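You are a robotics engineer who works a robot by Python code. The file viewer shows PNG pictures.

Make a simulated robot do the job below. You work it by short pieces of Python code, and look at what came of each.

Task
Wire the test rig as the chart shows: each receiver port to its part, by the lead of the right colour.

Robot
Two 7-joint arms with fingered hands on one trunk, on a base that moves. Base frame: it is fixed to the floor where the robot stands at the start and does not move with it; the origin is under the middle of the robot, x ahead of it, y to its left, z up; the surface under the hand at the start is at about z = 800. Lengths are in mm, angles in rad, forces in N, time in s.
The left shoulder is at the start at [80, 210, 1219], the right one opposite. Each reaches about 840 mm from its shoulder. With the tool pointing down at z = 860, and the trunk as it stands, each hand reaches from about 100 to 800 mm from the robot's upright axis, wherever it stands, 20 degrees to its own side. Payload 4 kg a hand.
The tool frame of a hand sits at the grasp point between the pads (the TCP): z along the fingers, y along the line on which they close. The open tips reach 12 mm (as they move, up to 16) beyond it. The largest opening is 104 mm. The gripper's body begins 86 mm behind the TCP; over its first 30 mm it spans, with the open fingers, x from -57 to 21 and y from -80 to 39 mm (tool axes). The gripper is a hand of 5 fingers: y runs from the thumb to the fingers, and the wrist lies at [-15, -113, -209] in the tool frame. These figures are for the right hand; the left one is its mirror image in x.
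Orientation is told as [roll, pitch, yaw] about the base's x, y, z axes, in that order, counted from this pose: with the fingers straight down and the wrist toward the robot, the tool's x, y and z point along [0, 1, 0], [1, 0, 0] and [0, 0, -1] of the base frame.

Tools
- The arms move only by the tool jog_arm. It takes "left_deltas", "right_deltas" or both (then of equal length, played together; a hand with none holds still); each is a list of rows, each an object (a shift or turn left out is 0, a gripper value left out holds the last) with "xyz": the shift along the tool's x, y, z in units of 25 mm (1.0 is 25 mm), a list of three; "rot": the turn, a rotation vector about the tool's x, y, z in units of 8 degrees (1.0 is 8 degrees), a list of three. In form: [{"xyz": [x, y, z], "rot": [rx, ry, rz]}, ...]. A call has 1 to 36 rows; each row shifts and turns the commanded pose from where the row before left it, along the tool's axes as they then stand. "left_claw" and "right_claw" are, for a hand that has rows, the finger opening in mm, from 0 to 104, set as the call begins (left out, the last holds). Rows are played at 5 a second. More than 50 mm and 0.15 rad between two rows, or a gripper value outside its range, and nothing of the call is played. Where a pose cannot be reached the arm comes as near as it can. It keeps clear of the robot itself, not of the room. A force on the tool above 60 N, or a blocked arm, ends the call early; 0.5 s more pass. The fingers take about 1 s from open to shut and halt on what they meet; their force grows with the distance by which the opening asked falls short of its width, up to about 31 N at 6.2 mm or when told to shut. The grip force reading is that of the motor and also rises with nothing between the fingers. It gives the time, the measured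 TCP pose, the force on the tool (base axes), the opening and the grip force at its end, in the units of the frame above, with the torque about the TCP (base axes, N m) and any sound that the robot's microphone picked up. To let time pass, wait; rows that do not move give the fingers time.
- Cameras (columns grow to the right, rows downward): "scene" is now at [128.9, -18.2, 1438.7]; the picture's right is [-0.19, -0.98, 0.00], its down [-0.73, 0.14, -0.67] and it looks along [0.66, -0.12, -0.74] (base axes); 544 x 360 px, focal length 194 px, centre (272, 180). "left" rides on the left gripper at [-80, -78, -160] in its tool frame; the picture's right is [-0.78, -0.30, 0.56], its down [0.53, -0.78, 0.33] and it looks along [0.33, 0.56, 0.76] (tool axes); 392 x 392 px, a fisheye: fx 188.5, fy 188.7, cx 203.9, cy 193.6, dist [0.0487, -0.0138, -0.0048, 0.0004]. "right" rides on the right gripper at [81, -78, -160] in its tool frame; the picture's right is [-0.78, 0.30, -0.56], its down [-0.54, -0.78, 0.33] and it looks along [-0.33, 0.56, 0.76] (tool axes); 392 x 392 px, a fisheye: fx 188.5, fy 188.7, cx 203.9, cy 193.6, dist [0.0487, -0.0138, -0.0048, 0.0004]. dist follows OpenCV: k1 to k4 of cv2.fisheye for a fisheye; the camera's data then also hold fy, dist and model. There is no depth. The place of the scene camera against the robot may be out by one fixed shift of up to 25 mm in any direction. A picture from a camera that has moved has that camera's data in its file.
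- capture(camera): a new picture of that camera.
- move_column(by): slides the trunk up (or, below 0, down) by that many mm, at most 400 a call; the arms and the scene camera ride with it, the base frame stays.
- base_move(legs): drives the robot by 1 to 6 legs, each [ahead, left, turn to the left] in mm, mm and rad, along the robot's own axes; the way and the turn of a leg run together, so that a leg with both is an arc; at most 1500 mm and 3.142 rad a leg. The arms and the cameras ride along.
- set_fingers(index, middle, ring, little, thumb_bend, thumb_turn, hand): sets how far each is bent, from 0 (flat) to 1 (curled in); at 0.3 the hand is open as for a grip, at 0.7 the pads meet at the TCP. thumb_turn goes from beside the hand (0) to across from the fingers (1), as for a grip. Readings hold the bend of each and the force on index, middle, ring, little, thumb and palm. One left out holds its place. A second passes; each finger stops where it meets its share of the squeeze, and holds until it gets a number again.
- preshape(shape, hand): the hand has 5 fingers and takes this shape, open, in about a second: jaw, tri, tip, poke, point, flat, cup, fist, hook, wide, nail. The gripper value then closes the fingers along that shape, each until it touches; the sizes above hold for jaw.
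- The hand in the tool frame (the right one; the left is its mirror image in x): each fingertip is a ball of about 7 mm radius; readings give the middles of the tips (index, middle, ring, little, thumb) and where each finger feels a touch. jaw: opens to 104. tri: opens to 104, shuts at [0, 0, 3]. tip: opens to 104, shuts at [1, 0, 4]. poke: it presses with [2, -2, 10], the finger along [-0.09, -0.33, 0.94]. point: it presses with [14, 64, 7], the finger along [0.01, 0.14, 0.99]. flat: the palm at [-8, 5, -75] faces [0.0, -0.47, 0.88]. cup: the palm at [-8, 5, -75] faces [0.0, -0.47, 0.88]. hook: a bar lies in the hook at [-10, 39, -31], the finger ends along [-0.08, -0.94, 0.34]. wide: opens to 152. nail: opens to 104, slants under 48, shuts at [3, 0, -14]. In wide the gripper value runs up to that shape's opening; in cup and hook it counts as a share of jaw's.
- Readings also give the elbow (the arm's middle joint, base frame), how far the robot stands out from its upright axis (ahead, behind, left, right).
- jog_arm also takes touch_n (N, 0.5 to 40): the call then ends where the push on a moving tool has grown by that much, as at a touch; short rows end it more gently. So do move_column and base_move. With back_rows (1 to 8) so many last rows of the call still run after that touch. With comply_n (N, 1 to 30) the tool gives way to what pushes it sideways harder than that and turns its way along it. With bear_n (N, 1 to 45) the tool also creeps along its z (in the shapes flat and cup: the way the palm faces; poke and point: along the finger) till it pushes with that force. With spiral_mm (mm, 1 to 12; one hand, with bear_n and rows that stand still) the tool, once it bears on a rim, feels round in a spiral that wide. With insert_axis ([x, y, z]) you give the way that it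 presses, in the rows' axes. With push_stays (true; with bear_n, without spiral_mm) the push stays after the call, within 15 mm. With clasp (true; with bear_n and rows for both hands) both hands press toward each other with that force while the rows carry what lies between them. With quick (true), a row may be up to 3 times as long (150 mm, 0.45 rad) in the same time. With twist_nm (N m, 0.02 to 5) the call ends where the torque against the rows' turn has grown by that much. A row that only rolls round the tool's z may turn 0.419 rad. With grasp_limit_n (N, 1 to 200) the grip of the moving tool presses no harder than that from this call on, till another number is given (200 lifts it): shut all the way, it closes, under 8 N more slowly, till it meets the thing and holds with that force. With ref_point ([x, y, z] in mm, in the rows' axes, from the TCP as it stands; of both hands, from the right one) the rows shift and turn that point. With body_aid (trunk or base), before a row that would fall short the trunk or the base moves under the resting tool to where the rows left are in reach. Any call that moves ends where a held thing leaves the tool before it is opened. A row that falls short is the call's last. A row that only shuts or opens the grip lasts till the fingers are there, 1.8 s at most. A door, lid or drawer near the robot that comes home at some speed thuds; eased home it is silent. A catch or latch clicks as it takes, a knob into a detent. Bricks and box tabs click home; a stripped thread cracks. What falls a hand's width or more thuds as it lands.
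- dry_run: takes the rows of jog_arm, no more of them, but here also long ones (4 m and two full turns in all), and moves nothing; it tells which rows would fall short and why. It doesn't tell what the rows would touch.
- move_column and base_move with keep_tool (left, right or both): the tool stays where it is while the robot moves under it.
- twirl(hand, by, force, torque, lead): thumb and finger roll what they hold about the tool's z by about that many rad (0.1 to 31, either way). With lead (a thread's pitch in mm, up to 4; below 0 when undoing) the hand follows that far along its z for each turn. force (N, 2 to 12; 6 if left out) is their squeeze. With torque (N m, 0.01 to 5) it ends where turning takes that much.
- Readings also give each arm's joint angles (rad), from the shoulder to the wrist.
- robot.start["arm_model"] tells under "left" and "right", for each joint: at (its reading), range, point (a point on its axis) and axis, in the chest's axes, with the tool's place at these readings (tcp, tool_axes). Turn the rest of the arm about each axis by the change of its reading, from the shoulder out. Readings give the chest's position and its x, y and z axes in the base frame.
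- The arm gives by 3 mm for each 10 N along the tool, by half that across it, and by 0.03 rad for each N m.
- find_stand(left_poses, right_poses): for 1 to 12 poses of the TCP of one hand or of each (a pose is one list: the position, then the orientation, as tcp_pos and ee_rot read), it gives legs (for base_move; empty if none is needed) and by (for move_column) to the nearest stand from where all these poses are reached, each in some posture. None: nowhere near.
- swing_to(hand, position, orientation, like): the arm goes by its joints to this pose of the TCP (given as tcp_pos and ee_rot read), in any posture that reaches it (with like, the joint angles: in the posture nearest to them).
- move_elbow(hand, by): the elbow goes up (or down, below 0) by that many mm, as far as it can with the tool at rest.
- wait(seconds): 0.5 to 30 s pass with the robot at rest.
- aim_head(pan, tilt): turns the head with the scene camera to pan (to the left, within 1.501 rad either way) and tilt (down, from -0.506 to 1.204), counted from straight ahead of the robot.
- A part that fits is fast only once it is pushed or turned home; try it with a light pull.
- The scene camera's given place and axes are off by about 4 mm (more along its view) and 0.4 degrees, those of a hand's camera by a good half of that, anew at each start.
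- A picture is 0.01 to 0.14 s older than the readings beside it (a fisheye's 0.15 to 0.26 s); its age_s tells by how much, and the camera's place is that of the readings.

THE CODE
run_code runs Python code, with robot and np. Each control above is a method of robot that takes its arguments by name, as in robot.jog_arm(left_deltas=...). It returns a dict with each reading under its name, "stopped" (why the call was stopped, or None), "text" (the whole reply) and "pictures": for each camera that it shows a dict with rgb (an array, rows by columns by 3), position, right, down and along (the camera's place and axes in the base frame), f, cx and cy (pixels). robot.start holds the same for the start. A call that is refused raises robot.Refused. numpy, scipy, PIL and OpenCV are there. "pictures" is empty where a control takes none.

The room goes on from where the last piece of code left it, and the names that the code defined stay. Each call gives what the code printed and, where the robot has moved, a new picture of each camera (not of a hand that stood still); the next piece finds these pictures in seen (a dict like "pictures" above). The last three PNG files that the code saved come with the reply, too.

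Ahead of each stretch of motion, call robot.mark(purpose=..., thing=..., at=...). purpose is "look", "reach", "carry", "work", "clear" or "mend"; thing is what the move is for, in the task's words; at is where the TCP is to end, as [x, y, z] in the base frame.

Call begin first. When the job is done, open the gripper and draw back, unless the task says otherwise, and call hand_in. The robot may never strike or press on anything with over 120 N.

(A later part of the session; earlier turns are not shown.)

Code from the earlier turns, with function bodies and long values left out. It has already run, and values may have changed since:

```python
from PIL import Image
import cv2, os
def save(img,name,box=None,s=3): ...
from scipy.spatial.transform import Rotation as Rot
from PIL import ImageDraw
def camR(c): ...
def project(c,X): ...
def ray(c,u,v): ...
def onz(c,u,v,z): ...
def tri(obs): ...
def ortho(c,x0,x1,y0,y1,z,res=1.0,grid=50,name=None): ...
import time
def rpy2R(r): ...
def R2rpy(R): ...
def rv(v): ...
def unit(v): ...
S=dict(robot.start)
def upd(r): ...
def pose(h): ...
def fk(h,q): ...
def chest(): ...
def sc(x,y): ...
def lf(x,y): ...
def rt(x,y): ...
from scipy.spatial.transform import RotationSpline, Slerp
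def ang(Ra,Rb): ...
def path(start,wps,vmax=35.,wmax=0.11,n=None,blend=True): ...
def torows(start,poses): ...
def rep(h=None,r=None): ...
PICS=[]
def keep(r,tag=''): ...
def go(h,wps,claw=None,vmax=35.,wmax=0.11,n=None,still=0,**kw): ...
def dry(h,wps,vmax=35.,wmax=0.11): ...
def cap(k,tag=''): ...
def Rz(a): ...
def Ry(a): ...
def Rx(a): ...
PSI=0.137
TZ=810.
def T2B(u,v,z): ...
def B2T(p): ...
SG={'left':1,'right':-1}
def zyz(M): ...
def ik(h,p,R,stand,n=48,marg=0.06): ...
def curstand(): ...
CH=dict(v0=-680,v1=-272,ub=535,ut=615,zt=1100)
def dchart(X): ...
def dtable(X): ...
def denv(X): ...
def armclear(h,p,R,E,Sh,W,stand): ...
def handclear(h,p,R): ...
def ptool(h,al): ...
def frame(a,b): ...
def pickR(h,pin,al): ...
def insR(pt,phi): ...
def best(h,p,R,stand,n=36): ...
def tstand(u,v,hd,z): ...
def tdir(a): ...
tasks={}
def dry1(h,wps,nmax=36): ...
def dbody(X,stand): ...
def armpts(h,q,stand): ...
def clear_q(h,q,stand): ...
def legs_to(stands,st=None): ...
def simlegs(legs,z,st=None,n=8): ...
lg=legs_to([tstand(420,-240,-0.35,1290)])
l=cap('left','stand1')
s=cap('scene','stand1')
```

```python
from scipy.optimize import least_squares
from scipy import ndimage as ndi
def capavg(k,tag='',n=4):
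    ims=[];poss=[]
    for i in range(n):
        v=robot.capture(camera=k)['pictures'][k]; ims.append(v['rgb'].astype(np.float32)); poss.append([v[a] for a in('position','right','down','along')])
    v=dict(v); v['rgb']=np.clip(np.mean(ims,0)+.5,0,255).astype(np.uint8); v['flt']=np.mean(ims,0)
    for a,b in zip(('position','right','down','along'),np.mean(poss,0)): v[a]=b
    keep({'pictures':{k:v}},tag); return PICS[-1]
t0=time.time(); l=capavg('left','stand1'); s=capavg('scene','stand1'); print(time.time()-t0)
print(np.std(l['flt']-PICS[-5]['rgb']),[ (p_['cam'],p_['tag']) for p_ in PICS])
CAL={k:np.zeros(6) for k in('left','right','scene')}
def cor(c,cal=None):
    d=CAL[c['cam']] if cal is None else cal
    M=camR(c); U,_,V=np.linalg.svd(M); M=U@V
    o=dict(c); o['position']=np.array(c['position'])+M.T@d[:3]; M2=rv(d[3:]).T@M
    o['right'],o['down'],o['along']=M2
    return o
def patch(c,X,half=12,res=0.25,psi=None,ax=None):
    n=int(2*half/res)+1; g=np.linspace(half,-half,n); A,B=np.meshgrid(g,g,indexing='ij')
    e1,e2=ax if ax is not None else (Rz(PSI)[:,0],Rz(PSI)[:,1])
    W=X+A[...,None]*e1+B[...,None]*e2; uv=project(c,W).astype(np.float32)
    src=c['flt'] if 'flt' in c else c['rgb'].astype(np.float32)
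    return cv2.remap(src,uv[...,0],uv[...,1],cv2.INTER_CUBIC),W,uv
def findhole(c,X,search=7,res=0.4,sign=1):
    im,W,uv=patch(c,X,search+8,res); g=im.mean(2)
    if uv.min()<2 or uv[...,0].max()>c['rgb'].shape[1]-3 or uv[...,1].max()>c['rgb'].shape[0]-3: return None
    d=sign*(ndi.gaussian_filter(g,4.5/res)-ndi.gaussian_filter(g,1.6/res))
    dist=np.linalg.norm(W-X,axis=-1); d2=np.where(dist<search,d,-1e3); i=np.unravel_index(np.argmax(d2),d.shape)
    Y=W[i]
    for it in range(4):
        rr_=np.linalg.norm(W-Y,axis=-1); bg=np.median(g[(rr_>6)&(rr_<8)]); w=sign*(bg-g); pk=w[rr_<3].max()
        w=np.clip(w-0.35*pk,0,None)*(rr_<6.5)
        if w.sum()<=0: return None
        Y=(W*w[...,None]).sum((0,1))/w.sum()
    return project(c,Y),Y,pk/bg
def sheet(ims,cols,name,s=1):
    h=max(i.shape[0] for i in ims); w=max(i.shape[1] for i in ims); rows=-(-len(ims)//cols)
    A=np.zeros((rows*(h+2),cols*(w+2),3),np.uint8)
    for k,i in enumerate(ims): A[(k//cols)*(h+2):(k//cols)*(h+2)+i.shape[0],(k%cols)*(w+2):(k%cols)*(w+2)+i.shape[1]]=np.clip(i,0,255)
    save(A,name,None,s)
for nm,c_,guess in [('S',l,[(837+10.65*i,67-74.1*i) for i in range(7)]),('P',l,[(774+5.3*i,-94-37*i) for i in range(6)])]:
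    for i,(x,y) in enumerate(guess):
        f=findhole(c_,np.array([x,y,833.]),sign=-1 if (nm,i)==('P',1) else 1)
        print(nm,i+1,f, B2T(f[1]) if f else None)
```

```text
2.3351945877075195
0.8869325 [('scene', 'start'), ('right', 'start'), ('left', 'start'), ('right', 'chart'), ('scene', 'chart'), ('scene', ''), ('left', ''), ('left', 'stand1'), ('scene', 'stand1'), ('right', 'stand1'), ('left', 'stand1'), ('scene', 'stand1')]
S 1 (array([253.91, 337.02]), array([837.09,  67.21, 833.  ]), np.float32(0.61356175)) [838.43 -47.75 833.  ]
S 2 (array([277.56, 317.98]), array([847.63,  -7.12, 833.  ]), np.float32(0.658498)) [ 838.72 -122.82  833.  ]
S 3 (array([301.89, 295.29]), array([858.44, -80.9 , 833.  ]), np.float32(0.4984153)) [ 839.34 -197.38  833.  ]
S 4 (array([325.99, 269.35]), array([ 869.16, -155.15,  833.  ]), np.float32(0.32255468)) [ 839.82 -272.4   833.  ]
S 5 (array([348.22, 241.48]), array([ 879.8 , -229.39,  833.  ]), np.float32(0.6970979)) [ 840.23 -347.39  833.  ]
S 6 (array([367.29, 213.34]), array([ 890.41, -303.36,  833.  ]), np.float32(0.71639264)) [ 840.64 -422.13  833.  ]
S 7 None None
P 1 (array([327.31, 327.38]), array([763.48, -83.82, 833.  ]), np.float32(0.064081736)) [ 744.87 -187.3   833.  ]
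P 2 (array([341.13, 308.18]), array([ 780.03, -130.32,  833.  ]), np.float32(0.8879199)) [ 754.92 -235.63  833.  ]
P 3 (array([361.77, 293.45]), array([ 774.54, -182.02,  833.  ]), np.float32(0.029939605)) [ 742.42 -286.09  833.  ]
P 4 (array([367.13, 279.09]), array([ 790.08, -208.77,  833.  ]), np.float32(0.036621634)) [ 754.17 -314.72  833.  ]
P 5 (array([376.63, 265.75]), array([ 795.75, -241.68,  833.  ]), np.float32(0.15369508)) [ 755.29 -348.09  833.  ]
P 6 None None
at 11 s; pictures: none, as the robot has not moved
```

```python
PSI=0.143
def top(c,u0,u1,v0,v1,z,res=0.5,grid=20,name=None,raw=False):
    us=np.arange(u1,u0,-res); vs=np.arange(v1,v0,-res); U,V=np.meshgrid(us,vs,indexing='ij')
    W=np.stack([U,V,np.full_like(U,z)],-1)@Rz(PSI).T
    uv=project(cor(c),W).astype(np.float32); im=cv2.remap(c['rgb'],uv[...,0],uv[...,1],cv2.INTER_CUBIC)
    I=Image.fromarray(im); d=ImageDraw.Draw(I)
    if grid:
        for u in np.arange(np.ceil(u0/grid)*grid,u1+1e-6,grid):
            r=(u1-u)/res; d.text((2,r-5),'%d'%u,fill=(255,0,0))
            for v in np.arange(np.ceil(v0/grid)*grid,v1+1e-6,grid):
                cc=(v1-v)/res; d.line([cc-1,r,cc+1,r],fill=(0,255,255)); d.line([cc,r-1,cc,r+1],fill=(0,255,255))
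        for v in np.arange(np.ceil(v0/grid)*grid,v1+1e-6,grid):
            cc=(v1-v)/res; d.text((cc-10,2),'%d'%v,fill=(255,0,0))
    if name: I.save(name)
    return np.array(I)
L0=PICS[2]; R0p=PICS[1]
top(l,800,1120,-860,200,815,0.7,40,'a.png')
top(s,480,1120,-900,200,815,0.8,40,'b.png')
def lf1(x,y): return (l,150+x/3-.5,y/3-.5)
print('back left corner',B2T(tri([lf(58,515),lf1(37,917)])[0]),tri([lf(58,515),lf1(37,917)])[1])
print('plate bl',B2T(tri([lf(256,465),lf1(213,957)])[0]))
print('purple far',B2T(tri([lf(175,431),lf1(126,874)])[0]),'red',B2T(tri([lf(98,528),lf1(78,958)])[0]),'blue',B2T(tri([lf(215,505),lf1(181,985)])[0]))
print('S1',B2T(tri([lf(361,457),(l,253.91,337.02)])[0]),tri([lf(361,457),(l,253.91,337.02)])[1])
```

```text
back left corner [1089.22  162.41  809.94] [array([0.7 , 0.09]), array([-0.82,  0.07])]
plate bl [931.92   1.52 811.17]
purple far [1050.     25.57  812.05] red [1019.69  137.46  812.35] blue [930.65  48.42 810.15]
S1 [838.31 -49.95 828.75] [array([ 0.25, -0.01]), array([-0.29,  0.03])]
at 11 s; pictures: a.png, b.png
```

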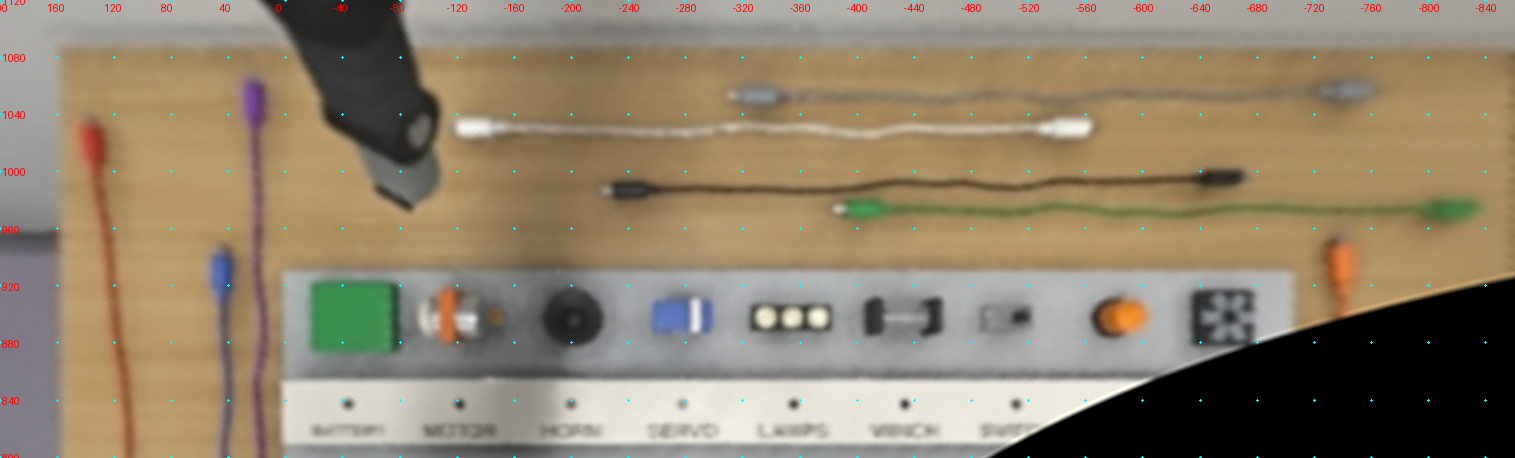

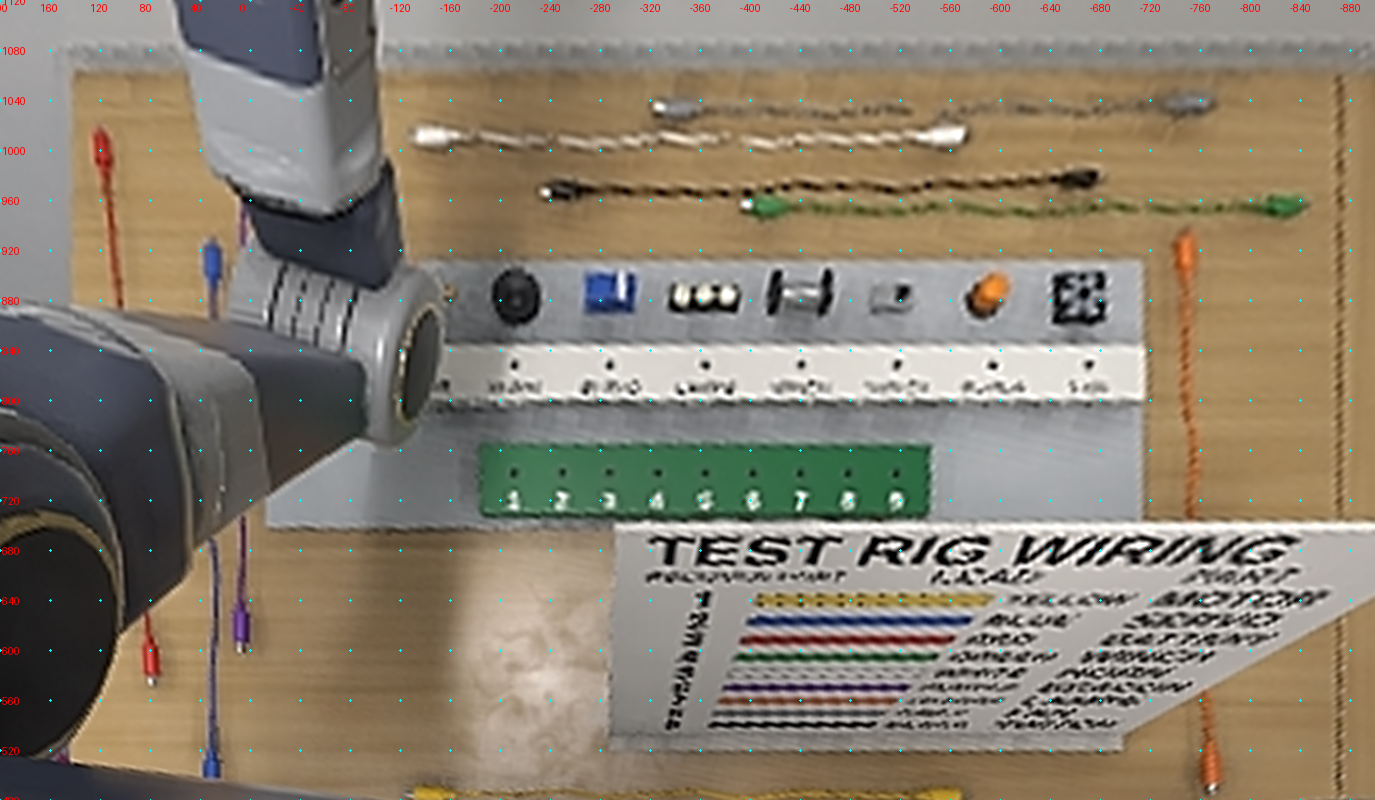

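```python
WALL=1092
def dtable(X):
    X=B2T(X); du=np.maximum(0,470-X[...,0]); dv=np.maximum(0,X[...,1]-165); 
    d1=np.sqrt(du**2+dv**2+np.maximum(0,X[...,2]-TZ)**2)
    d2=np.sqrt(np.maximum(0,np.abs(X[...,0]-830)-100)**2+np.maximum(0,np.abs(X[...,1]+350)-350)**2+np.maximum(0,X[...,2]-865)**2)
    d3=np.hypot(np.maximum(0,X[...,1]+850),np.maximum(0,X[...,2]-TZ-50))
    return np.minimum(np.minimum(np.minimum(d1,d2),d3),WALL-X[...,0])
def handclear(h,p,R):
    m=-SG[h]
    pts=np.array([[-15*m,-113,-209,56],[-15*m,-70,-153,45],[-15*m,-30,-105,45],[-15*m,5,-65,42],[81*m,-82,-166,32],[40*m,-90,-175,25]])
    X=p+pts[:,:3]@R.T
    return (np.minimum(dchart(X),WALL-B2T(X)[:,0])-pts[:,3]).min()
CH.update(v0=-690,v1=-278,ub=540,ut=620)
def follow(h,wps,q=None,st=None,start=None,show=True,**k):
    st=st or curstand(); q=np.array(S[h+'_joint angles'] if q is None else q); out=[]
    for p,R in path(start or pose(h),wps,**k):
        Q,E,Sh,W=ik(h,p,R,st,120,0.0)
        if not len(Q): out.append((-999,0,np.zeros(3))); continue
        dq=np.linalg.norm(Q-q,axis=1); i=np.argmin(dq); q=Q[i]
        out.append((min(armclear(h,p,R,E[i][None],Sh,W,st)[0],handclear(h,p,R)),dq[i],E[i]))
    if show: print('clear',[int(o[0]) for o in out],'max dq %.2f'%max(o[1] for o in out),'elbow',out[-1][2],'q',q)
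    return q,out
al=np.radians(47)
Rp=pickR('left',tdir(0),al)
hov=T2B(1046,24,885)
wp=[(hov,Rp)]
follow('left',wp)
robot.mark(purpose='reach',thing='the far plug of the purple lead',at=list(T2B(1050,24,815)))
upd(robot.preshape(shape='tip',hand='left'))
r=go('left',wp,claw=36); rep('left'); print(S['left_fingertips'],S['left_bend'])
time.sleep(0.3)
l=capavg('left','purF hover'); s=cap('scene')
save(l['rgb'],'a.png',(120,100,300,280),6)
top(l,940,1120,-120,170,814,0.25,20,'b.png')
```

```text
clear [77, 74, 71, 68, 65, 63, 60, 58, 55, 53, 51, 49, 46, 44, 42, 41] max dq 0.25 elbow [ 647.93   69.25 1007.81] q [ 0.95  0.42 -0.02  1.18  0.99 -1.42 -2.49]
left p [1030.3  173.2  884. ] rpy [0.821, -0.004, -1.427] F [-0.9, 0.6, -0.4] T [0.01, 0.0, -0.01] w 37.4 gf 0.0 ff [0.0, 0.1, 0.1, 0.1, 0.0, 0.1] elb [657.6, 58.1, 1005.8] q [0.831, 0.408, 0.168, 1.201, 0.925, -1.466, -2.522]
stopped None clock 15.8 chest [450.2, -185.8, 1290.0] base [446.6, -188.1, -0.22]
TEXT: ["left joints allow a turn about the tool's z of: [3.665, -1.92]"]
[[0.9, 25.3, 4.2], [8.7, -2.9, -47.0], [25.0, -7.0, -56.0], [37.0, -7.5, -61.3], [0.3, -26.1, 3.2]] [0.56, 0.93, 0.95, 0.96, 0.55, 1.0]
at 16 s; pictures: scene, left, a.png, b.png
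```

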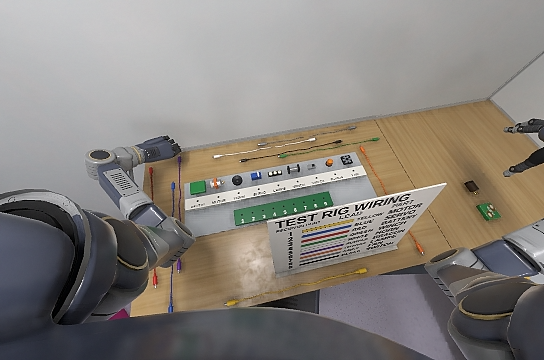

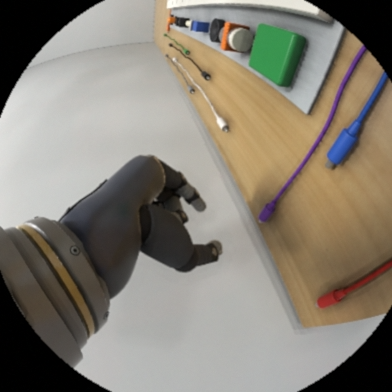

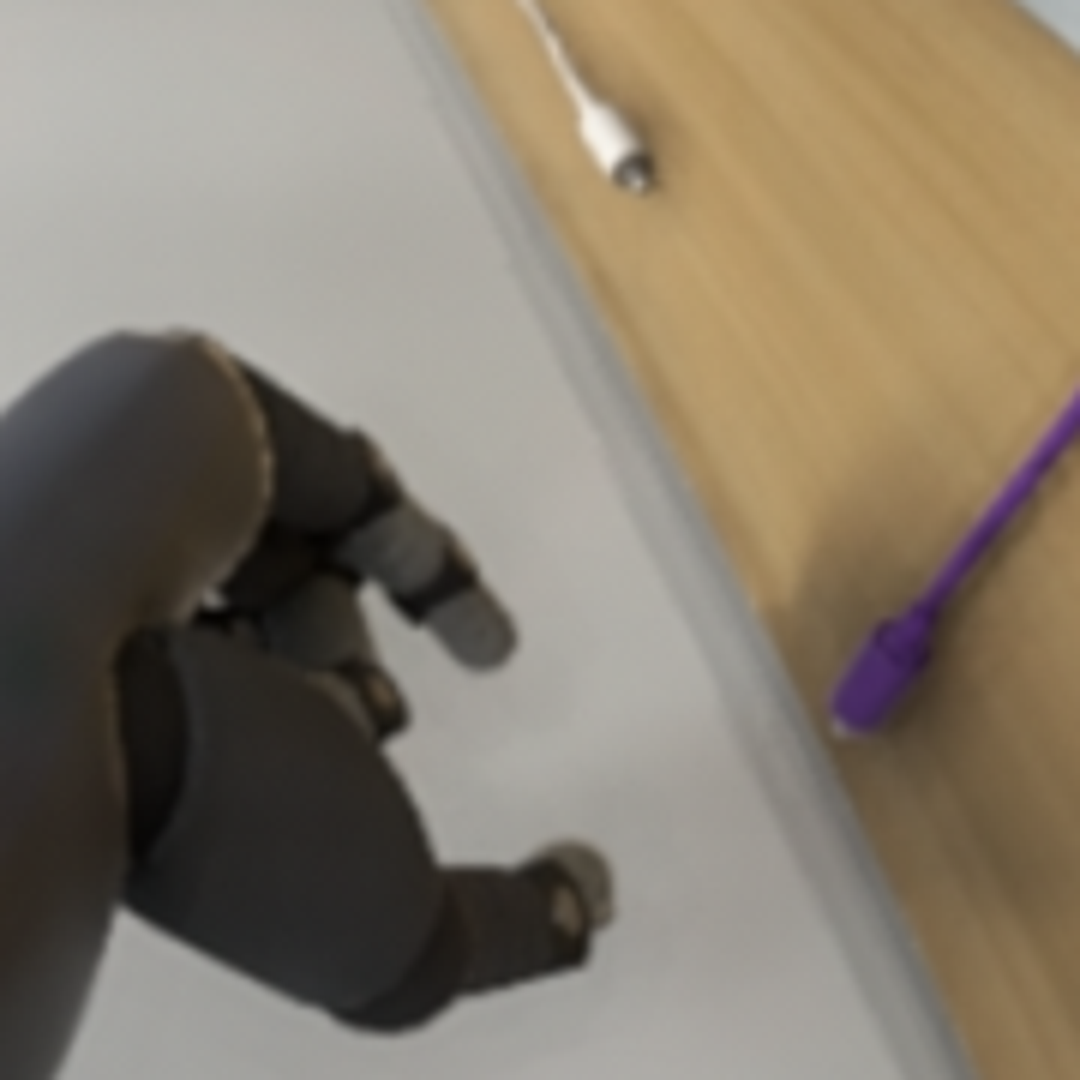

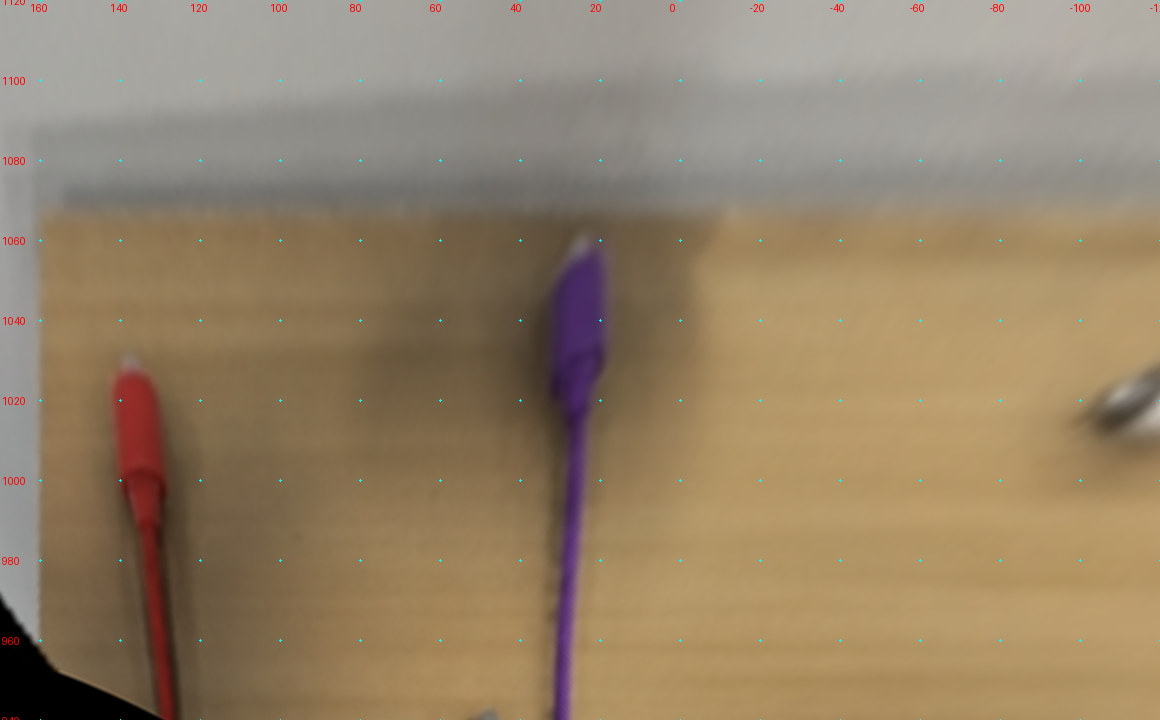

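```python
def virt(c,X,half=25,n=400,up=(0,0,1)):
    """undistorted close view looking at X; half = half width in mm at X"""
    c2=cor(c); o=c2['position']; a=unit(X-o); r_=unit(np.cross(a,up)); d_=np.cross(a,r_)
    g=np.linspace(-half,half,n); A,B=np.meshgrid(g,g); W=X+A[...,None]*r_+B[...,None]*d_
    uv=project(c2,W).astype(np.float32); src=c['flt'] if 'flt' in c else c['rgb'].astype(np.float32)
    im=cv2.remap(src,uv[...,0],uv[...,1],cv2.INTER_CUBIC)
    f=np.linalg.norm(X-o)*(n-1)/(2*half)
    return im,dict(position=o,right=r_,down=d_,along=a,f=f,cx=(n-1)/2,cy=(n-1)/2)
ims=[virt(l,onz(l,u,v,806),28,500)[0]*1.3 for u,v in((344,146),(333,298),(223,125),(268,211))]
sheet(ims,2,'a.png')
save(l['rgb'],'b.png',(150,0,392,180),6)
for z in(800,806,810): print(z,[B2T(onz(c_,*uv,z))[:2] for c_,uv in ((l,(268,211)),(PICS[10],lf1(126,874)[1:]),(L0,lf(175,431)[1:]))],[B2T(onz(c_,*uv,z))[:2] for c_,uv in ((l,(343,147)),(PICS[10],lf1(181,985)[1:]),(L0,lf(215,505)[1:]))])
```

```text
800 [array([1052.  ,   17.81]), array([1054.08,   32.08]), array([1070.66,   25.18])] [array([927.18,  43.59]), array([931.5 ,  54.14]), array([944.87,  48.91])]
806 [array([1043.88,   21.66]), array([1051.59,   28.13]), array([1061.29,   25.77])] [array([924.68,  46.27]), array([930.57,  49.92]), array([937.37,  49.14])]
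810 [array([1038.47,   24.22]), array([1049.94,   25.5 ]), array([1055.04,   26.16])] [array([923.01,  48.06]), array([929.94,  47.1 ]), array([932.37,  49.3 ])]
at 16 s; pictures: a.png, b.png
```

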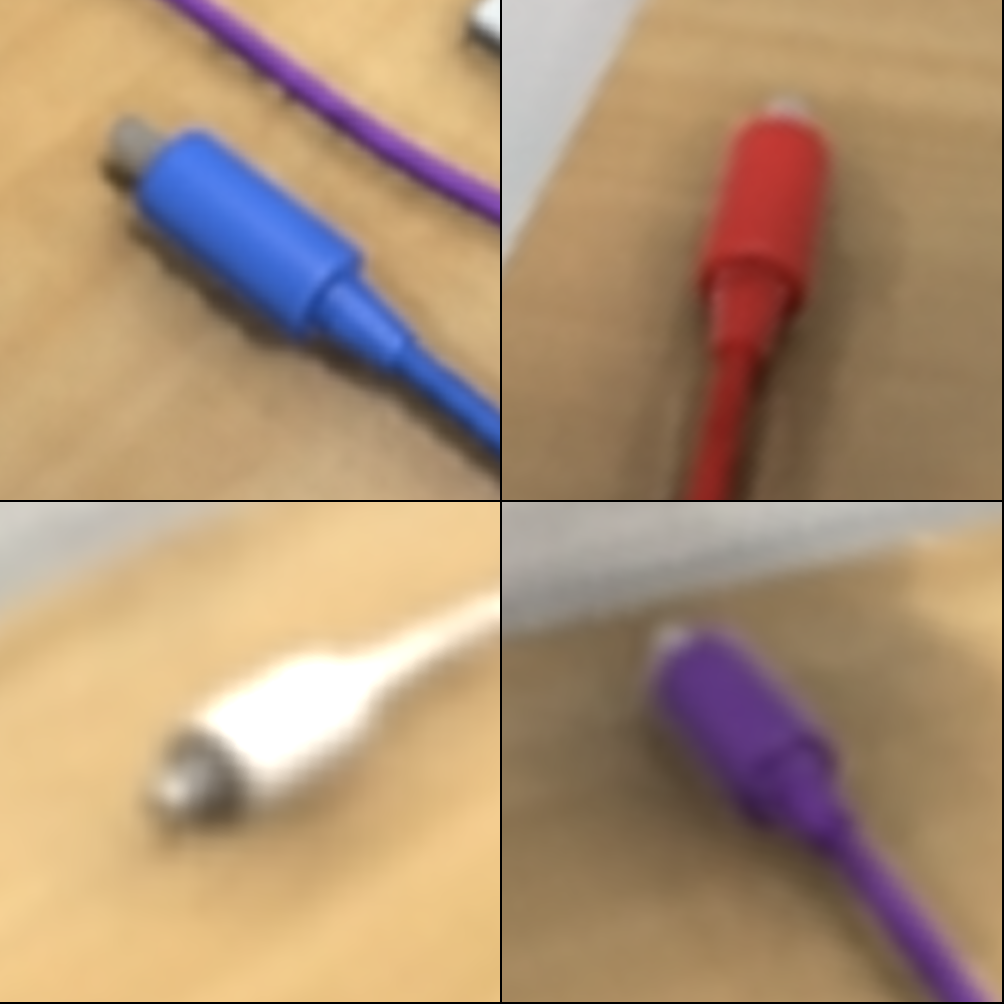

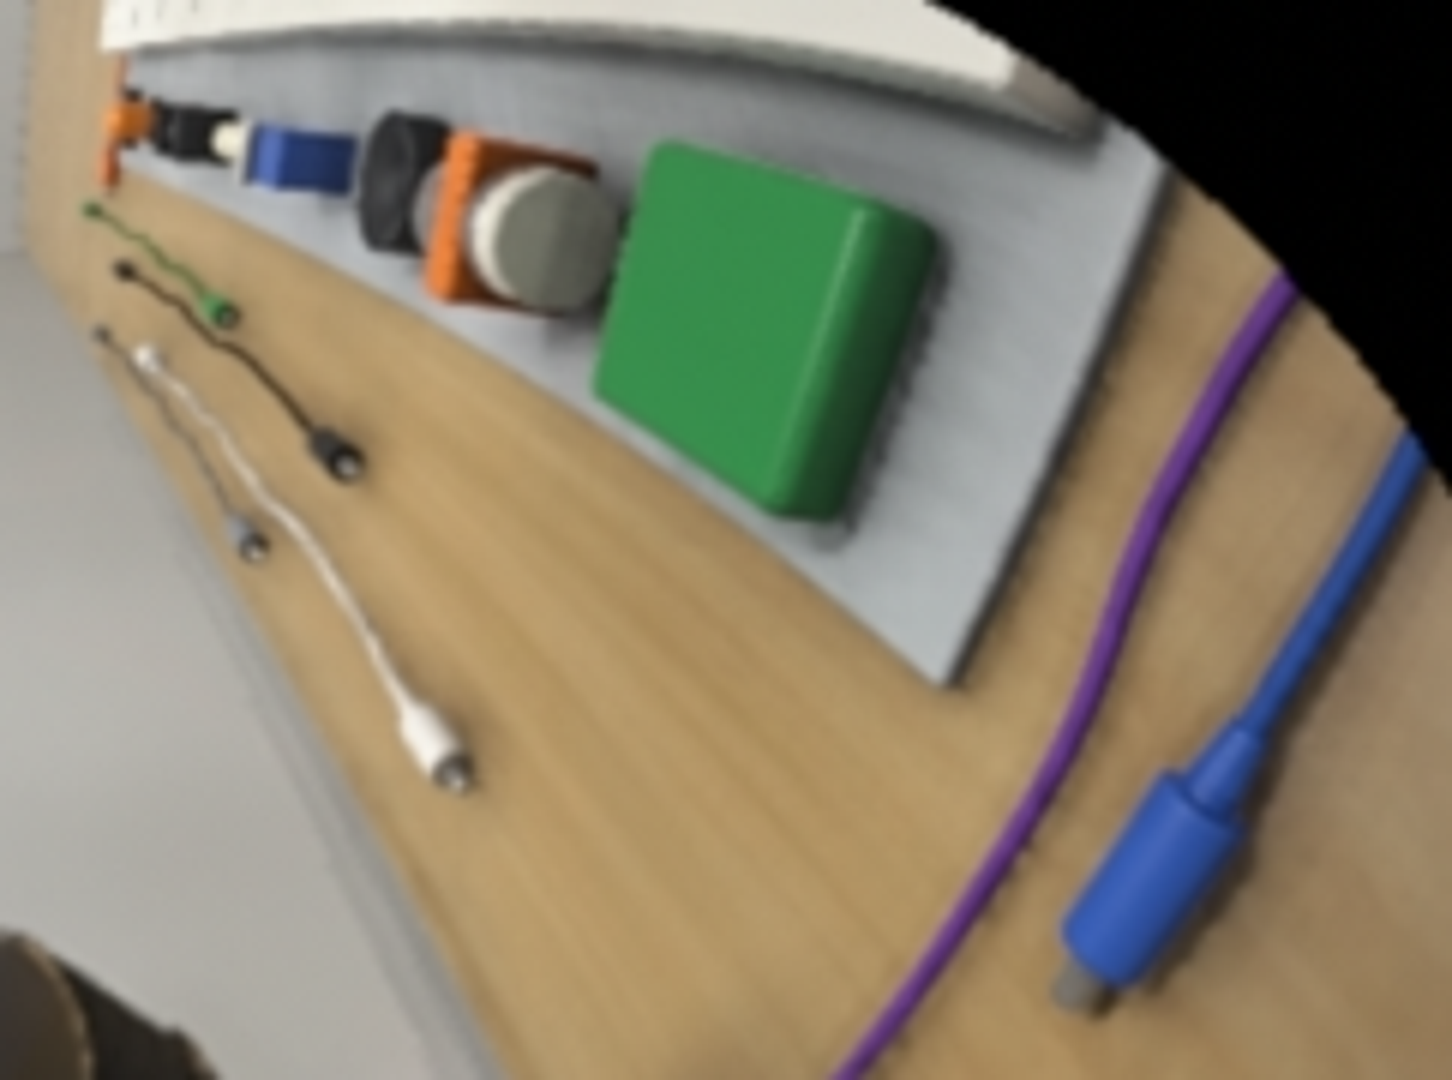

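```python
from scipy.spatial import ConvexHull
PL=dict(Rb=6.4,Lb=23.,Rp=3.0,Lp=7.,Rr0=4.0,Rr1=2.8,Lr=11.)
def perp(d):
    a=unit(np.cross(d,[0.3,0.2,1.] if abs(unit(d)[2])<0.8 else [1,0.1,0])); return a,np.cross(d,a)
def parts(G=None):
    G=G or PL; h=G['Lb']/2; R=G['Rb']
    return {'body':[(-h,R-.8),(-h+.8,R),(h-.8,R),(h,R-.8)],'relief':[(-h-G['Lr'],G['Rr1']),(-h,G['Rr0'])],'pin':[(h,G['Rp']),(h+G['Lp']-.7,G['Rp']),(h+G['Lp'],G['Rp']-.7)]}
def outline(c,X,d,G=None,step=0.8,use=('body','relief','pin')):
    """outline samples: pixel, normal, part, (ring a, ring b, t, angle a, angle b)"""
    a,b=perp(d); th=np.linspace(0,2*np.pi,72,endpoint=False); H={}
    for k,rings in parts(G).items():
        P3=np.vstack([X+s_*d+r_*(np.outer(np.cos(th),a)+np.outer(np.sin(th),b)) for s_,r_ in rings])
        uv=project(c,P3); H[k]=(ConvexHull(uv),uv,P3)
    out=[]
    for k in use:
        hl,uv,P3=H[k]; V=np.r_[hl.vertices,hl.vertices[0]]; seg=np.linalg.norm(np.diff(uv[V],axis=0),axis=1); cs=np.r_[0,np.cumsum(seg)]
        for t in np.arange(0,cs[-1],step):
            i=min(np.searchsorted(cs,t,side='right')-1,len(seg)-1); f=(t-cs[i])/seg[i]; A,B=V[i],V[i+1]
            q=uv[A]*(1-f)+uv[B]*f; e=(uv[B]-uv[A])/seg[i]; nrm=np.array([e[1],-e[0]])
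            if any((H[o][0].equations[:,:2]@q+H[o][0].equations[:,2]).max()<(1.0 if o!='pin' or k!='body' else -9) for o in H if o!=k): continue
            out.append((q,nrm,k,(A//72,B//72,f,th[A%72],th[B%72])))
    return out,(a,b)
def mpts(out,X,d,ab,G=None):
    a=unit(ab[0]-d*(d@ab[0])); b=np.cross(d,a); pr=parts(G)
    A=np.array([pr[o[2]][o[3][0]]+pr[o[2]][o[3][1]]+o[3][2:] for o in out])
    f=A[:,4:5]; pa=A[:,0:1]*d+A[:,1:2]*(np.outer(np.cos(A[:,5]),a)+np.outer(np.sin(A[:,5]),b)); pb=A[:,2:3]*d+A[:,3:4]*(np.outer(np.cos(A[:,6]),a)+np.outer(np.sin(A[:,6]),b))
    return X+pa*(1-f)+pb*f
def feat(c,wl=0.35):
    f=(c['flt'] if 'flt' in c else c['rgb']).astype(np.float32); L_=f.mean(2,keepdims=True)
    return np.dstack([(f-L_),wl*L_*1.7]).astype(np.float32)
def edges(F,Q,N,rng=2.5,dirv=None):
    t=np.arange(-rng-1,rng+1.01,0.25); uv=(Q[:,None]+t[None,:,None]*N[:,None]).astype(np.float32)
    pr=np.dstack([ndi.map_coordinates(F[...,k],[uv[...,1],uv[...,0]],order=3,mode='nearest') for k in range(F.shape[2])])
    g=ndi.gaussian_filter1d(pr,1.5,axis=1,order=1)*4
    g=np.linalg.norm(g,axis=2) if dirv is None else np.clip(-(g@dirv),0,None)
    gw=g*np.exp(-0.5*(t/rng/1.3)**2); i=np.argmax(gw[:,4:-4],1)+4; r_=np.arange(len(Q))
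    off=np.zeros(len(Q)); ok=np.ones(len(Q),bool)
    for k in r_:
        j=i[k]
        while 0<j<len(t)-1 and max(g[k,j-1],g[k,j+1])>g[k,j]: j+=1 if g[k,j+1]>g[k,j-1] else -1
        if j in(0,len(t)-1): ok[k]=False; continue
        den=g[k,j-1]-2*g[k,j]+g[k,j+1]; off[k]=t[j]+(0.125*(g[k,j-1]-g[k,j+1])/den if den<0 else 0); i[k]=j
    return off,g[r_,i]*ok
def crop_feat(c,ctr,wl=0.35,r=45):
    F=feat(c,wl); x0=int(max(0,ctr[0]-r)); y0=int(max(0,ctr[1]-r)); return F[y0:int(ctr[1]+r),x0:int(ctr[0]+r)],np.array([x0,y0])
def measure(c,X,d,rng=2.5,use=('body','relief'),mask=None,wl=0.35,G=None):
    c2=cor(c); out,ab=outline(c2,X,d,G,use=use); Q=np.array([o[0] for o in out]); N=np.array([o[1] for o in out])
    F,o0=crop_feat(c,project(c2,X),wl); off,g=edges(F,Q-o0,N,rng)
    w=np.clip(g/max(np.percentile(g,70),1e-6),0,1)
    if mask is not None: w=w*mask(Q)
    return dict(c=c,out=out,ab=ab,E=Q+off[:,None]*N,N=N,w=w)
def mres(m,X,d,c2=None,G=None):
    return ((project(c2 or cor(m['c']),mpts(m['out'],X,d,m['ab'],G))-m['E'])*m['N']).sum(1)*m['w']
def fitlying(cs,u,v,a,z=None,rngs=(4,2.5,1.5,1.5),wl=0.35,mask=None):
    x=np.array([u,v,a]+([TZ+PL['Rb']] if z is None else []),float)
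    f=lambda x:(T2B(x[0],x[1],z if z is not None else x[3]),tdir(x[2]))
    for rg in rngs:
        ms=[measure(c_,*f(x),rg,wl=wl,mask=mask) for c_ in cs]
        sol=least_squares(lambda x:np.concatenate([mres(m,*f(x)) for m in ms]),x,loss='soft_l1',f_scale=0.3); x=sol.x
    return x,np.sqrt(np.mean(sol.fun**2)),ms
def overlay(c,X,d,half=30,n=420,gain=1.0,extra=(),ms=None,ctr=None,up=(0,0,1)):
    im,vc=virt(c,X if ctr is None else ctr,half,n,up); im=np.ascontiguousarray(np.clip(im*gain,0,255).astype(np.uint8))
    out,_=outline(vc,X,d,step=7)
    for o in out: cv2.circle(im,tuple(int(round(k)) for k in o[0]),1,(255,255,0),-1)
    for Y,rad,col in extra:
        q=project(vc,Y); cv2.circle(im,tuple(int(round(k)) for k in q),max(1,int(rad*vc['f']/np.linalg.norm(Y-vc['position']))),col,1)
    return im
TZ=802.
L1=PICS[10]; L2=l; ims=[]; PLG={}
for nm,(uvs,a) in dict(pur=([(L2,268,211),lf1(126,874),lf(175,431)],-2),blu=([(L2,342.5,146),lf1(181,985),lf(215,505)],2),red=([(L2,329,299),lf1(78,958),lf(98,528)],5),whi=([(L2,222.5,124),lf1(243,775),lf(311,323)],90)).items():
    for c_,u_,v_ in uvs:
        g=B2T(onz(c_,u_,v_,808)); x,e,ms=fitlying([c_],g[0],g[1],a,808.,rngs=(2.5,1.5,1.5)); print(nm,x,e); PLG.setdefault(nm,[]).append((x,ms[0]))
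        ims.append(overlay(c_,T2B(x[0],x[1],808),tdir(x[2]),30,330))
sheet(ims,3,'a.png')
```

```text
pur [1046.12   21.74   -0.21] 0.32776596639451827
Traceback (most recent call last):
  File "code18", line 73, in <module>
    g=B2T(onz(c_,u_,v_,808)); x,e,ms=fitlying([c_],g[0],g[1],a,808.,rngs=(2.5,1.5,1.5)); print(nm,x,e); PLG.setdefault(nm,[]).append((x,ms[0]))
                                     ~~~~~~~~^^^^^^^^^^^^^^^^^^^^^^^^^^^^^^^^^^^^^^^^^^
  File "code18", line 59, in fitlying
    ms=[measure(c_,*f(x),rg,wl=wl,mask=mask) for c_ in cs]
        ~~~~~~~^^^^^^^^^^^^^^^^^^^^^^^^^^^^^
  File "code18", line 49, in measure
    F,o0=crop_feat(c,project(c2,X),wl); off,g=edges(F,Q-o0,N,rng)
                                                      ~^~~
ValueError: operands could not be broadcast together with shapes (0,) (2,)
at 16 s; pictures: none, as the robot has not moved
```

```python
def lf1(x,y): return (L1,150+x/3-.5,y/3-.5)
def lf(x,y): return (L0,160+x/4-.5,y/4-.5)
ims=[]; PLG={}
for nm,(uvs,a) in dict(pur=([(L2,268,211),lf1(126,874),lf(175,431)],-2),blu=([(L2,342.5,146),lf1(181,985),lf(215,505)],2),red=([(L2,329,299),lf1(78,958),lf(98,528)],5),whi=([(L2,222.5,124),lf1(243,775),lf(311,323)],90)).items():
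    for c_,u_,v_ in uvs:
        g=B2T(onz(c_,u_,v_,808)); x,e,ms=fitlying([c_],g[0],g[1],a,808.,rngs=(2.5,1.5,1.5)); print(nm,x,e); PLG.setdefault(nm,[]).append((x,ms[0]))
        ims.append(overlay(c_,T2B(x[0],x[1],808),tdir(x[2]),30,300))
sheet([ims[i] for i in (0,3,6,9,1,4,7,10,2,5,8,11)],4,'a.png')
```

```text
pur [1046.12   21.74   -0.21] 0.32776596639451827
pur [1052.61   27.01    0.79] 0.23021410252212837
pur [1055.77   24.91   -1.29] 0.02651282897752693
blu [924.83  45.97  -0.01] 0.44056000413171414
blu [930.72  50.     0.66] 0.2140063119003928
blu [934.95  47.83   1.4 ] 0.2206043960636515
red [1015.93  136.63    5.47] 0.5416588576787819
red [1021.63  141.46    8.02] 0.09000325111447326
red [1027.65  139.65    4.08] 0.13169723086515367
whi [1028.24 -135.67   93.11] 0.4533755144528147
whi [1033.73 -130.53   90.42] 0.2677427564538841
whi [1043.67 -136.64   89.9 ] 0.38810314115936595
at 16 s; pictures: a.png
```

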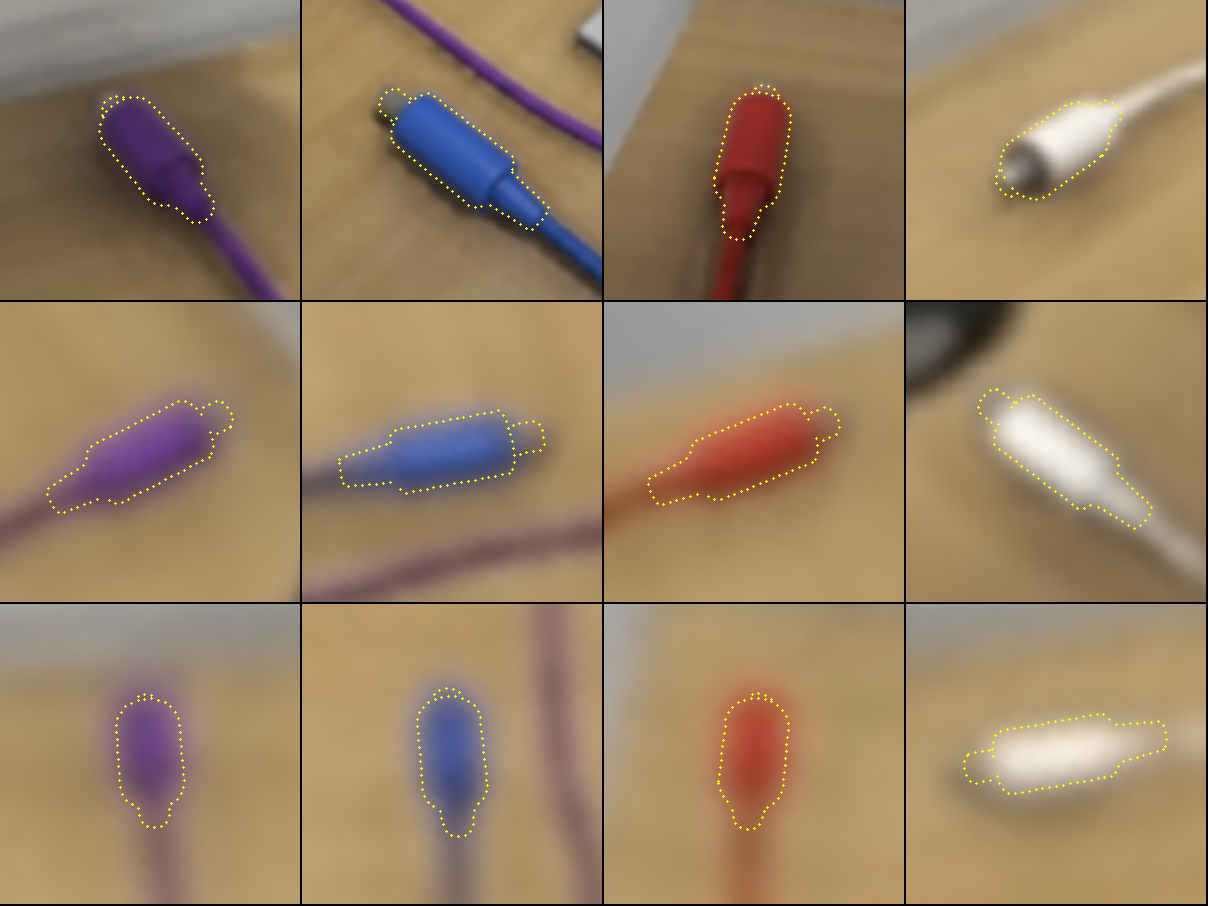

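```python
HO=[]   # hole observations: (picture, 'S'/'P', number, pixel, weight)
def addholes(c,guess,minc=0.25,search=6,pr=True,sign=1):
    c2=cor(c); got=[]
    for (k,i),X in guess.items():
        f=findhole(c2,X,search,sign=sign)
        if f and f[2]>minc: HO.append((c,k,i,f[0],1.0)); got.append('%s%d:%s/%.2f'%(k,i,np.round((B2T(f[1])-B2T(X))[:2],1),f[2]))
    if pr: print(' '.join(got))
RIG=np.array([838.,-48.,0.,75.,829.,-85.,-150.,37.5,829.])  # S1 u,v, yaw, pitch, z; P1 du,dv, pitch, z
def hole(k,i,g=None):
    g=RIG if g is None else g
    o=np.array([0,-g[3]*(i-1),0]) if k=='S' else np.array([g[5],g[6]-g[7]*(i-1),0])
    q=np.array([g[0],g[1],0])+Rz(g[2])@o; return T2B(q[0],q[1],g[4] if k=='S' else g[8])
allH=lambda:{(k,i):hole(k,i) for k in'SP' for i in range(1,10)}
addholes(L1,{k:v for k,v in allH().items() if k[0]=='S'})
addholes(L1,{('P',2):hole('P',2)},sign=-1)
for (k,i),(x,y) in {('S',1):(361,457),('S',2):(437,389),('S',3):(508,330),('S',4):(574,277),('S',5):(633,231),('P',1):(597,376),('P',2):(632,346),('P',3):(664,317),('P',4):(695,291)}.items():
    addholes(L0,{(k,i):onz(*lf(x,y),829)},0.03,4)
def bundle(plugs,cams=('left',),shape=True,pr=True,extra=None):
    global RIG,TZ
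    pics=[]
    for c_ in [o[0] for o in HO if o[0]['cam'] in cams]+[m['c'] for _,ms in plugs for m in ms]:
        if not any(c_ is k for k in pics): pics.append(c_)
    idx=lambda c_:[k is c_ for k in pics].index(True)
    stands=sorted({tuple(np.round(np.array(c_['base'][:2])/20)) for c_ in pics}); cur=tuple(np.round(np.array(S['robot x, y, heading'][:2])/20))
    keys=['Rb','Lb','Rr0','Rr1','Lr']
    x0=np.r_[np.concatenate([CAL[k] for k in cams]),RIG,TZ,[PL[k] for k in keys],np.concatenate([p[0][:3] for p in plugs]) if plugs else [],np.zeros(6*len(pics)),np.zeros(3*len(stands))]
    n0=6*len(cams)
    def unpack(x):
        cal=dict(zip(cams,x[:n0].reshape(-1,6))); rig=x[n0:n0+9]; tz=x[n0+9]; G=dict(PL); G.update(zip(keys,x[n0+10:n0+15])); j=n0+15
        pp=x[j:j+3*len(plugs)].reshape(-1,3); j+=3*len(plugs); pe=x[j:j+6*len(pics)].reshape(-1,6); se=x[j+6*len(pics):].reshape(-1,3)
        C=[]
        for k,c_ in enumerate(pics):
            c2=cor(c_,cal[c_['cam']]+pe[k]); sk=tuple(np.round(np.array(c_['base'][:2])/20))
            if sk!=cur:
                e=se[stands.index(sk)]; M=Rz(e[2]); b=np.array(c_['base'][:2]+[0])
                c2['position']=b+M@(c2['position']-b)+[e[0],e[1],0]
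                for a in('right','down','along'): c2[a]=M@c2[a]
            C.append(c2)
        return cal,rig,tz,G,pp,pe,se,C
    def res(x,split=False):
        cal,rig,tz,G,pp,pe,se,C=unpack(x)
        r1=[(project(C[idx(o[0])],hole(o[1],o[2],rig))-o[3])*o[4]/0.25 for o in HO if o[0]['cam'] in cams]
        r2=[mres(m,T2B(q[0],q[1],tz+G['Rb']),tdir(q[2]),C[idx(m['c'])],G)/0.7 for q,(_,ms) in zip(pp,plugs) for m in ms]
        r3=[np.r_[cal[k][:3]/(15 if k=='scene' else 2.5),cal[k][3:]/0.005] for k in cams]+[(pe/[.35,.35,.35,.001,.001,.001]).ravel(),(se/[2,2,.003]).ravel(),[(rig[4]-rig[8])/2,(rig[3]-2*rig[7])/0.5,rig[2]/0.02,(tz-TZ)/10]]
        r3.append([(G[k]-PL[k])/(2 if shape else .01) for k in keys])
        if extra: r3.append(extra(cal,rig,tz,G))
        if split: return r1,r2,r3
        return np.concatenate(r1+r2+r3)
    sol=least_squares(res,x0,loss='soft_l1',f_scale=2,x_scale='jac',max_nfev=25)
    cal,rig,tz,G,pp,pe,se,C=unpack(sol.x); sd=np.sqrt(np.diag(np.linalg.pinv(sol.jac.T@sol.jac)))
    r1,r2,r3=res(sol.x,True)
    if pr:
        for k in cams: print(k,cal[k][:3],cal[k][3:]*1000)
        print('sd',sd[:n0]*np.tile([1,1,1,1e3,1e3,1e3],len(cams))); print('rig',rig,'yaw mrad %.1f'%(rig[2]*1e3),'sd',sd[n0:n0+9]); print('tz %.2f +-%.2f'%(tz,sd[n0+9]),{k:round(G[k],2) for k in keys})
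        print('plugs',pp.tolist().__repr__()[:0],pp,'stand err',se*[1,1,1e3]); print('hole rms px',np.sqrt(np.mean(np.square(r1)))*.25,'plug rms',[round(float(np.sqrt(np.mean(k**2))*.7),2) for k in r2]); print('pic err rms',np.sqrt((pe**2).mean(0))*[1,1,1,1e3,1e3,1e3])
    CAL.update({k:v.copy() for k,v in cal.items()}); RIG=rig.copy(); TZ=tz; PL.update({k:G[k] for k in keys}); return pp
PL.update(Rb=5.9,Rr0=3.6,Rr1=2.5)
plugs=[]
for nm,L_ in PLG.items():
    ms=[]
    for x,m in L_[:2]+L_[2:]:
        x2,e,mm=fitlying([m['c']],*x,808.,rngs=(1.5,1.2)); ms+=mm
    plugs.append((L_[1][0],ms))
pp=bundle(plugs)
for c_ in (L2,L0):
    p,R=c_['tcp']; print(project(cor(c_),p+c_['tips'][[0,4]]@R.T),project(c_,p+c_['tips'][[0,4]]@R.T))
```

```text
S1:[-0.  -2.7]/0.61 S2:[-0.2 -3.5]/0.66 S3:[-0.  -3.7]/0.50 S4:[ 0.  -4.4]/0.32 S5:[-0.  -5.1]/0.70 S6:[-0.1 -5.5]/0.72 S7:[-0.1 -6. ]/0.64
P2:[-0.4 -4.3]/0.88
S1:[ 0.9 -0.3]/0.31
S2:[-0.8  1.1]/0.36
S3:[-0.1  0.3]/0.29
S4:[0.1 0.4]/0.30
S5:[ 1.3 -0.7]/0.26
P1:[ 1.1 -0.2]/0.23
P2:[ 0.6 -0.2]/0.21
P3:[0.2 0.2]/0.16
P4:[ 1.  -0.3]/0.22
left [0.62 2.93 0.48] [-2.65  3.3  -0.11]
sd [1.81 1.4  2.16 2.1  2.05 2.59]
rig [ 834.47  -48.66    0.     75.79  825.97  -85.96 -151.69   37.94  825.61] yaw mrad 0.2 sd [1.53 1.64 0.   0.26 2.42 0.54 0.74 0.25 2.47]
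tz 803.28 +-2.42 {'Rb': np.float64(5.74), 'Lb': np.float64(23.82), 'Rr0': np.float64(3.78), 'Rr1': np.float64(2.37), 'Lr': np.float64(9.81)}
plugs  [[1046.1    25.71    0.38]
 [ 926.16   48.88   -0.23]
 [1016.42  139.38    5.38]
 [1028.96 -130.26   91.66]] stand err [[-0.76 -0.17 -0.46]
 [ 0.    0.    0.  ]]
hole rms px 0.05215501870857771 plug rms [0.12, 0.28, 0.21, 0.11, 0.2, 0.23, 0.17, 0.17, 0.18, 0.33, 0.17, 0.39]
pic err rms [0.08 0.07 0.08 0.39 0.28 0.27]
[[199.95 206.75]
 [214.94 248.56]] [[201.13 209.84]
 [216.11 251.74]]
[[196.58 180.97]
 [227.43 280.46]] [[197.73 183.95]
 [228.54 283.54]]
at 16 s; pictures: none, as the robot has not moved
```

```python
PIN={'left':np.array([0.3,0,3.7]),'right':np.array([-0.3,0,3.7])}
def tcp_for(pt,R,off): return pt-R@off
def tipsB(h):
    p,R=pose(h); return p+np.array(S[h+'_fingertips'])@R.T
def line(h,d,n,**kw):
    p,R=pose(h); rows=[{'xyz':[float(x) for x in R.T@np.array(d,float)/n/25]} for i in range(n)]+kw.pop('tail',[])
    if 'claw' in kw: kw[h+'_claw']=kw.pop('claw')
    return upd(robot.jog_arm(**{h+'_deltas':rows},**kw))
Rp=pickR('left',tdir(0.4),al)
g=T2B(1045.5,25.7,TZ+7+9)
go('left',[(tcp_for(g,Rp,PIN['left']),Rp)],vmax=22); rep('left'); print(B2T(tipsB('left')))
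time.sleep(0.3); l=capavg('left','purF low')
r=line('left',[0,0,-15],10,touch_n=2.5); rep('left'); print(B2T(tipsB('left')))
time.sleep(0.3); l2=capavg('left','purF touch')
ims=[]
for c_ in(l,l2):
    x,e,ms=fitlying([c_],1046,25.7,0,TZ+PL['Rb'],rngs=(3,2,1.5)); print(x,e); p,R=c_['tcp']
    ims.append(overlay(c_,T2B(x[0],x[1],TZ+PL['Rb']),tdir(x[2]),45,600,1.5,[(t,7,(0,255,0)) for t in p+c_['tips'][[0,4]]@R.T]))
sheet(ims,2,'a.png')
```

```text
left p [1027.6  173.9  821. ] rpy [0.821, 0.001, -1.418] F [0.4, -0.1, 0.3] T [0.01, 0.01, -0.01] w 37.4 gf 0.1 ff [0.0, 0.1, 0.0, 0.0, 0.0, 0.0] elb [653.0, 57.8, 1008.1] q [0.836, 0.401, 0.178, 1.007, 0.942, -1.349, -2.695]
stopped None clock 17.4 chest [450.3, -185.8, 1290.0] base [446.6, -188.1, -0.22]
TEXT: ["left joints allow a turn about the tool's z of: [3.665, -1.745]"]
[[1045.83    0.42  818.77]
 [1013.4    28.26  859.4 ]
 [1017.88   32.39  877.47]
 [1022.18   32.92  889.86]
 [1044.18   51.8   819.06]]
left p [1028.4  173.7  810.6] rpy [0.821, 0.001, -1.418] F [0.3, 0.2, 0.1] T [0.04, -0.03, -0.02] w 35.3 gf 0.1 ff [0.0, 0.1, 0.1, 0.1, 0.1, 0.1] elb [653.0, 57.8, 1008.1] q [0.836, 0.401, 0.18, 0.972, 0.948, -1.33, -2.723]
stopped stopped in row 10 (left hand): the force on the tool changed by as much as was asked; the commanded pose now lies on the row's line, as far along as the tool got clock 19.9 chest [450.2, -185.9, 1290.0] base [446.6, -188.1, -0.22]
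TEXT: ["left joints allow a turn about the tool's z of: [3.665, -1.745]", "stopped in row 10 (left hand): the force on the tool changed by as much as was asked; the commanded pose now lies on the row's line, as far along as the tool got"]
[[1046.59    0.11  808.37]
 [1014.16   27.95  849.  ]
 [1018.65   32.08  867.07]
 [1022.94   32.6   879.46]
 [1044.95   51.49  808.66]]
[1036.5    28.58   -0.41] 0.2057427339150712
[1040.62   27.8    -0.28] 0.1315022803643488
at 20 s; pictures: scene, left, a.png
```

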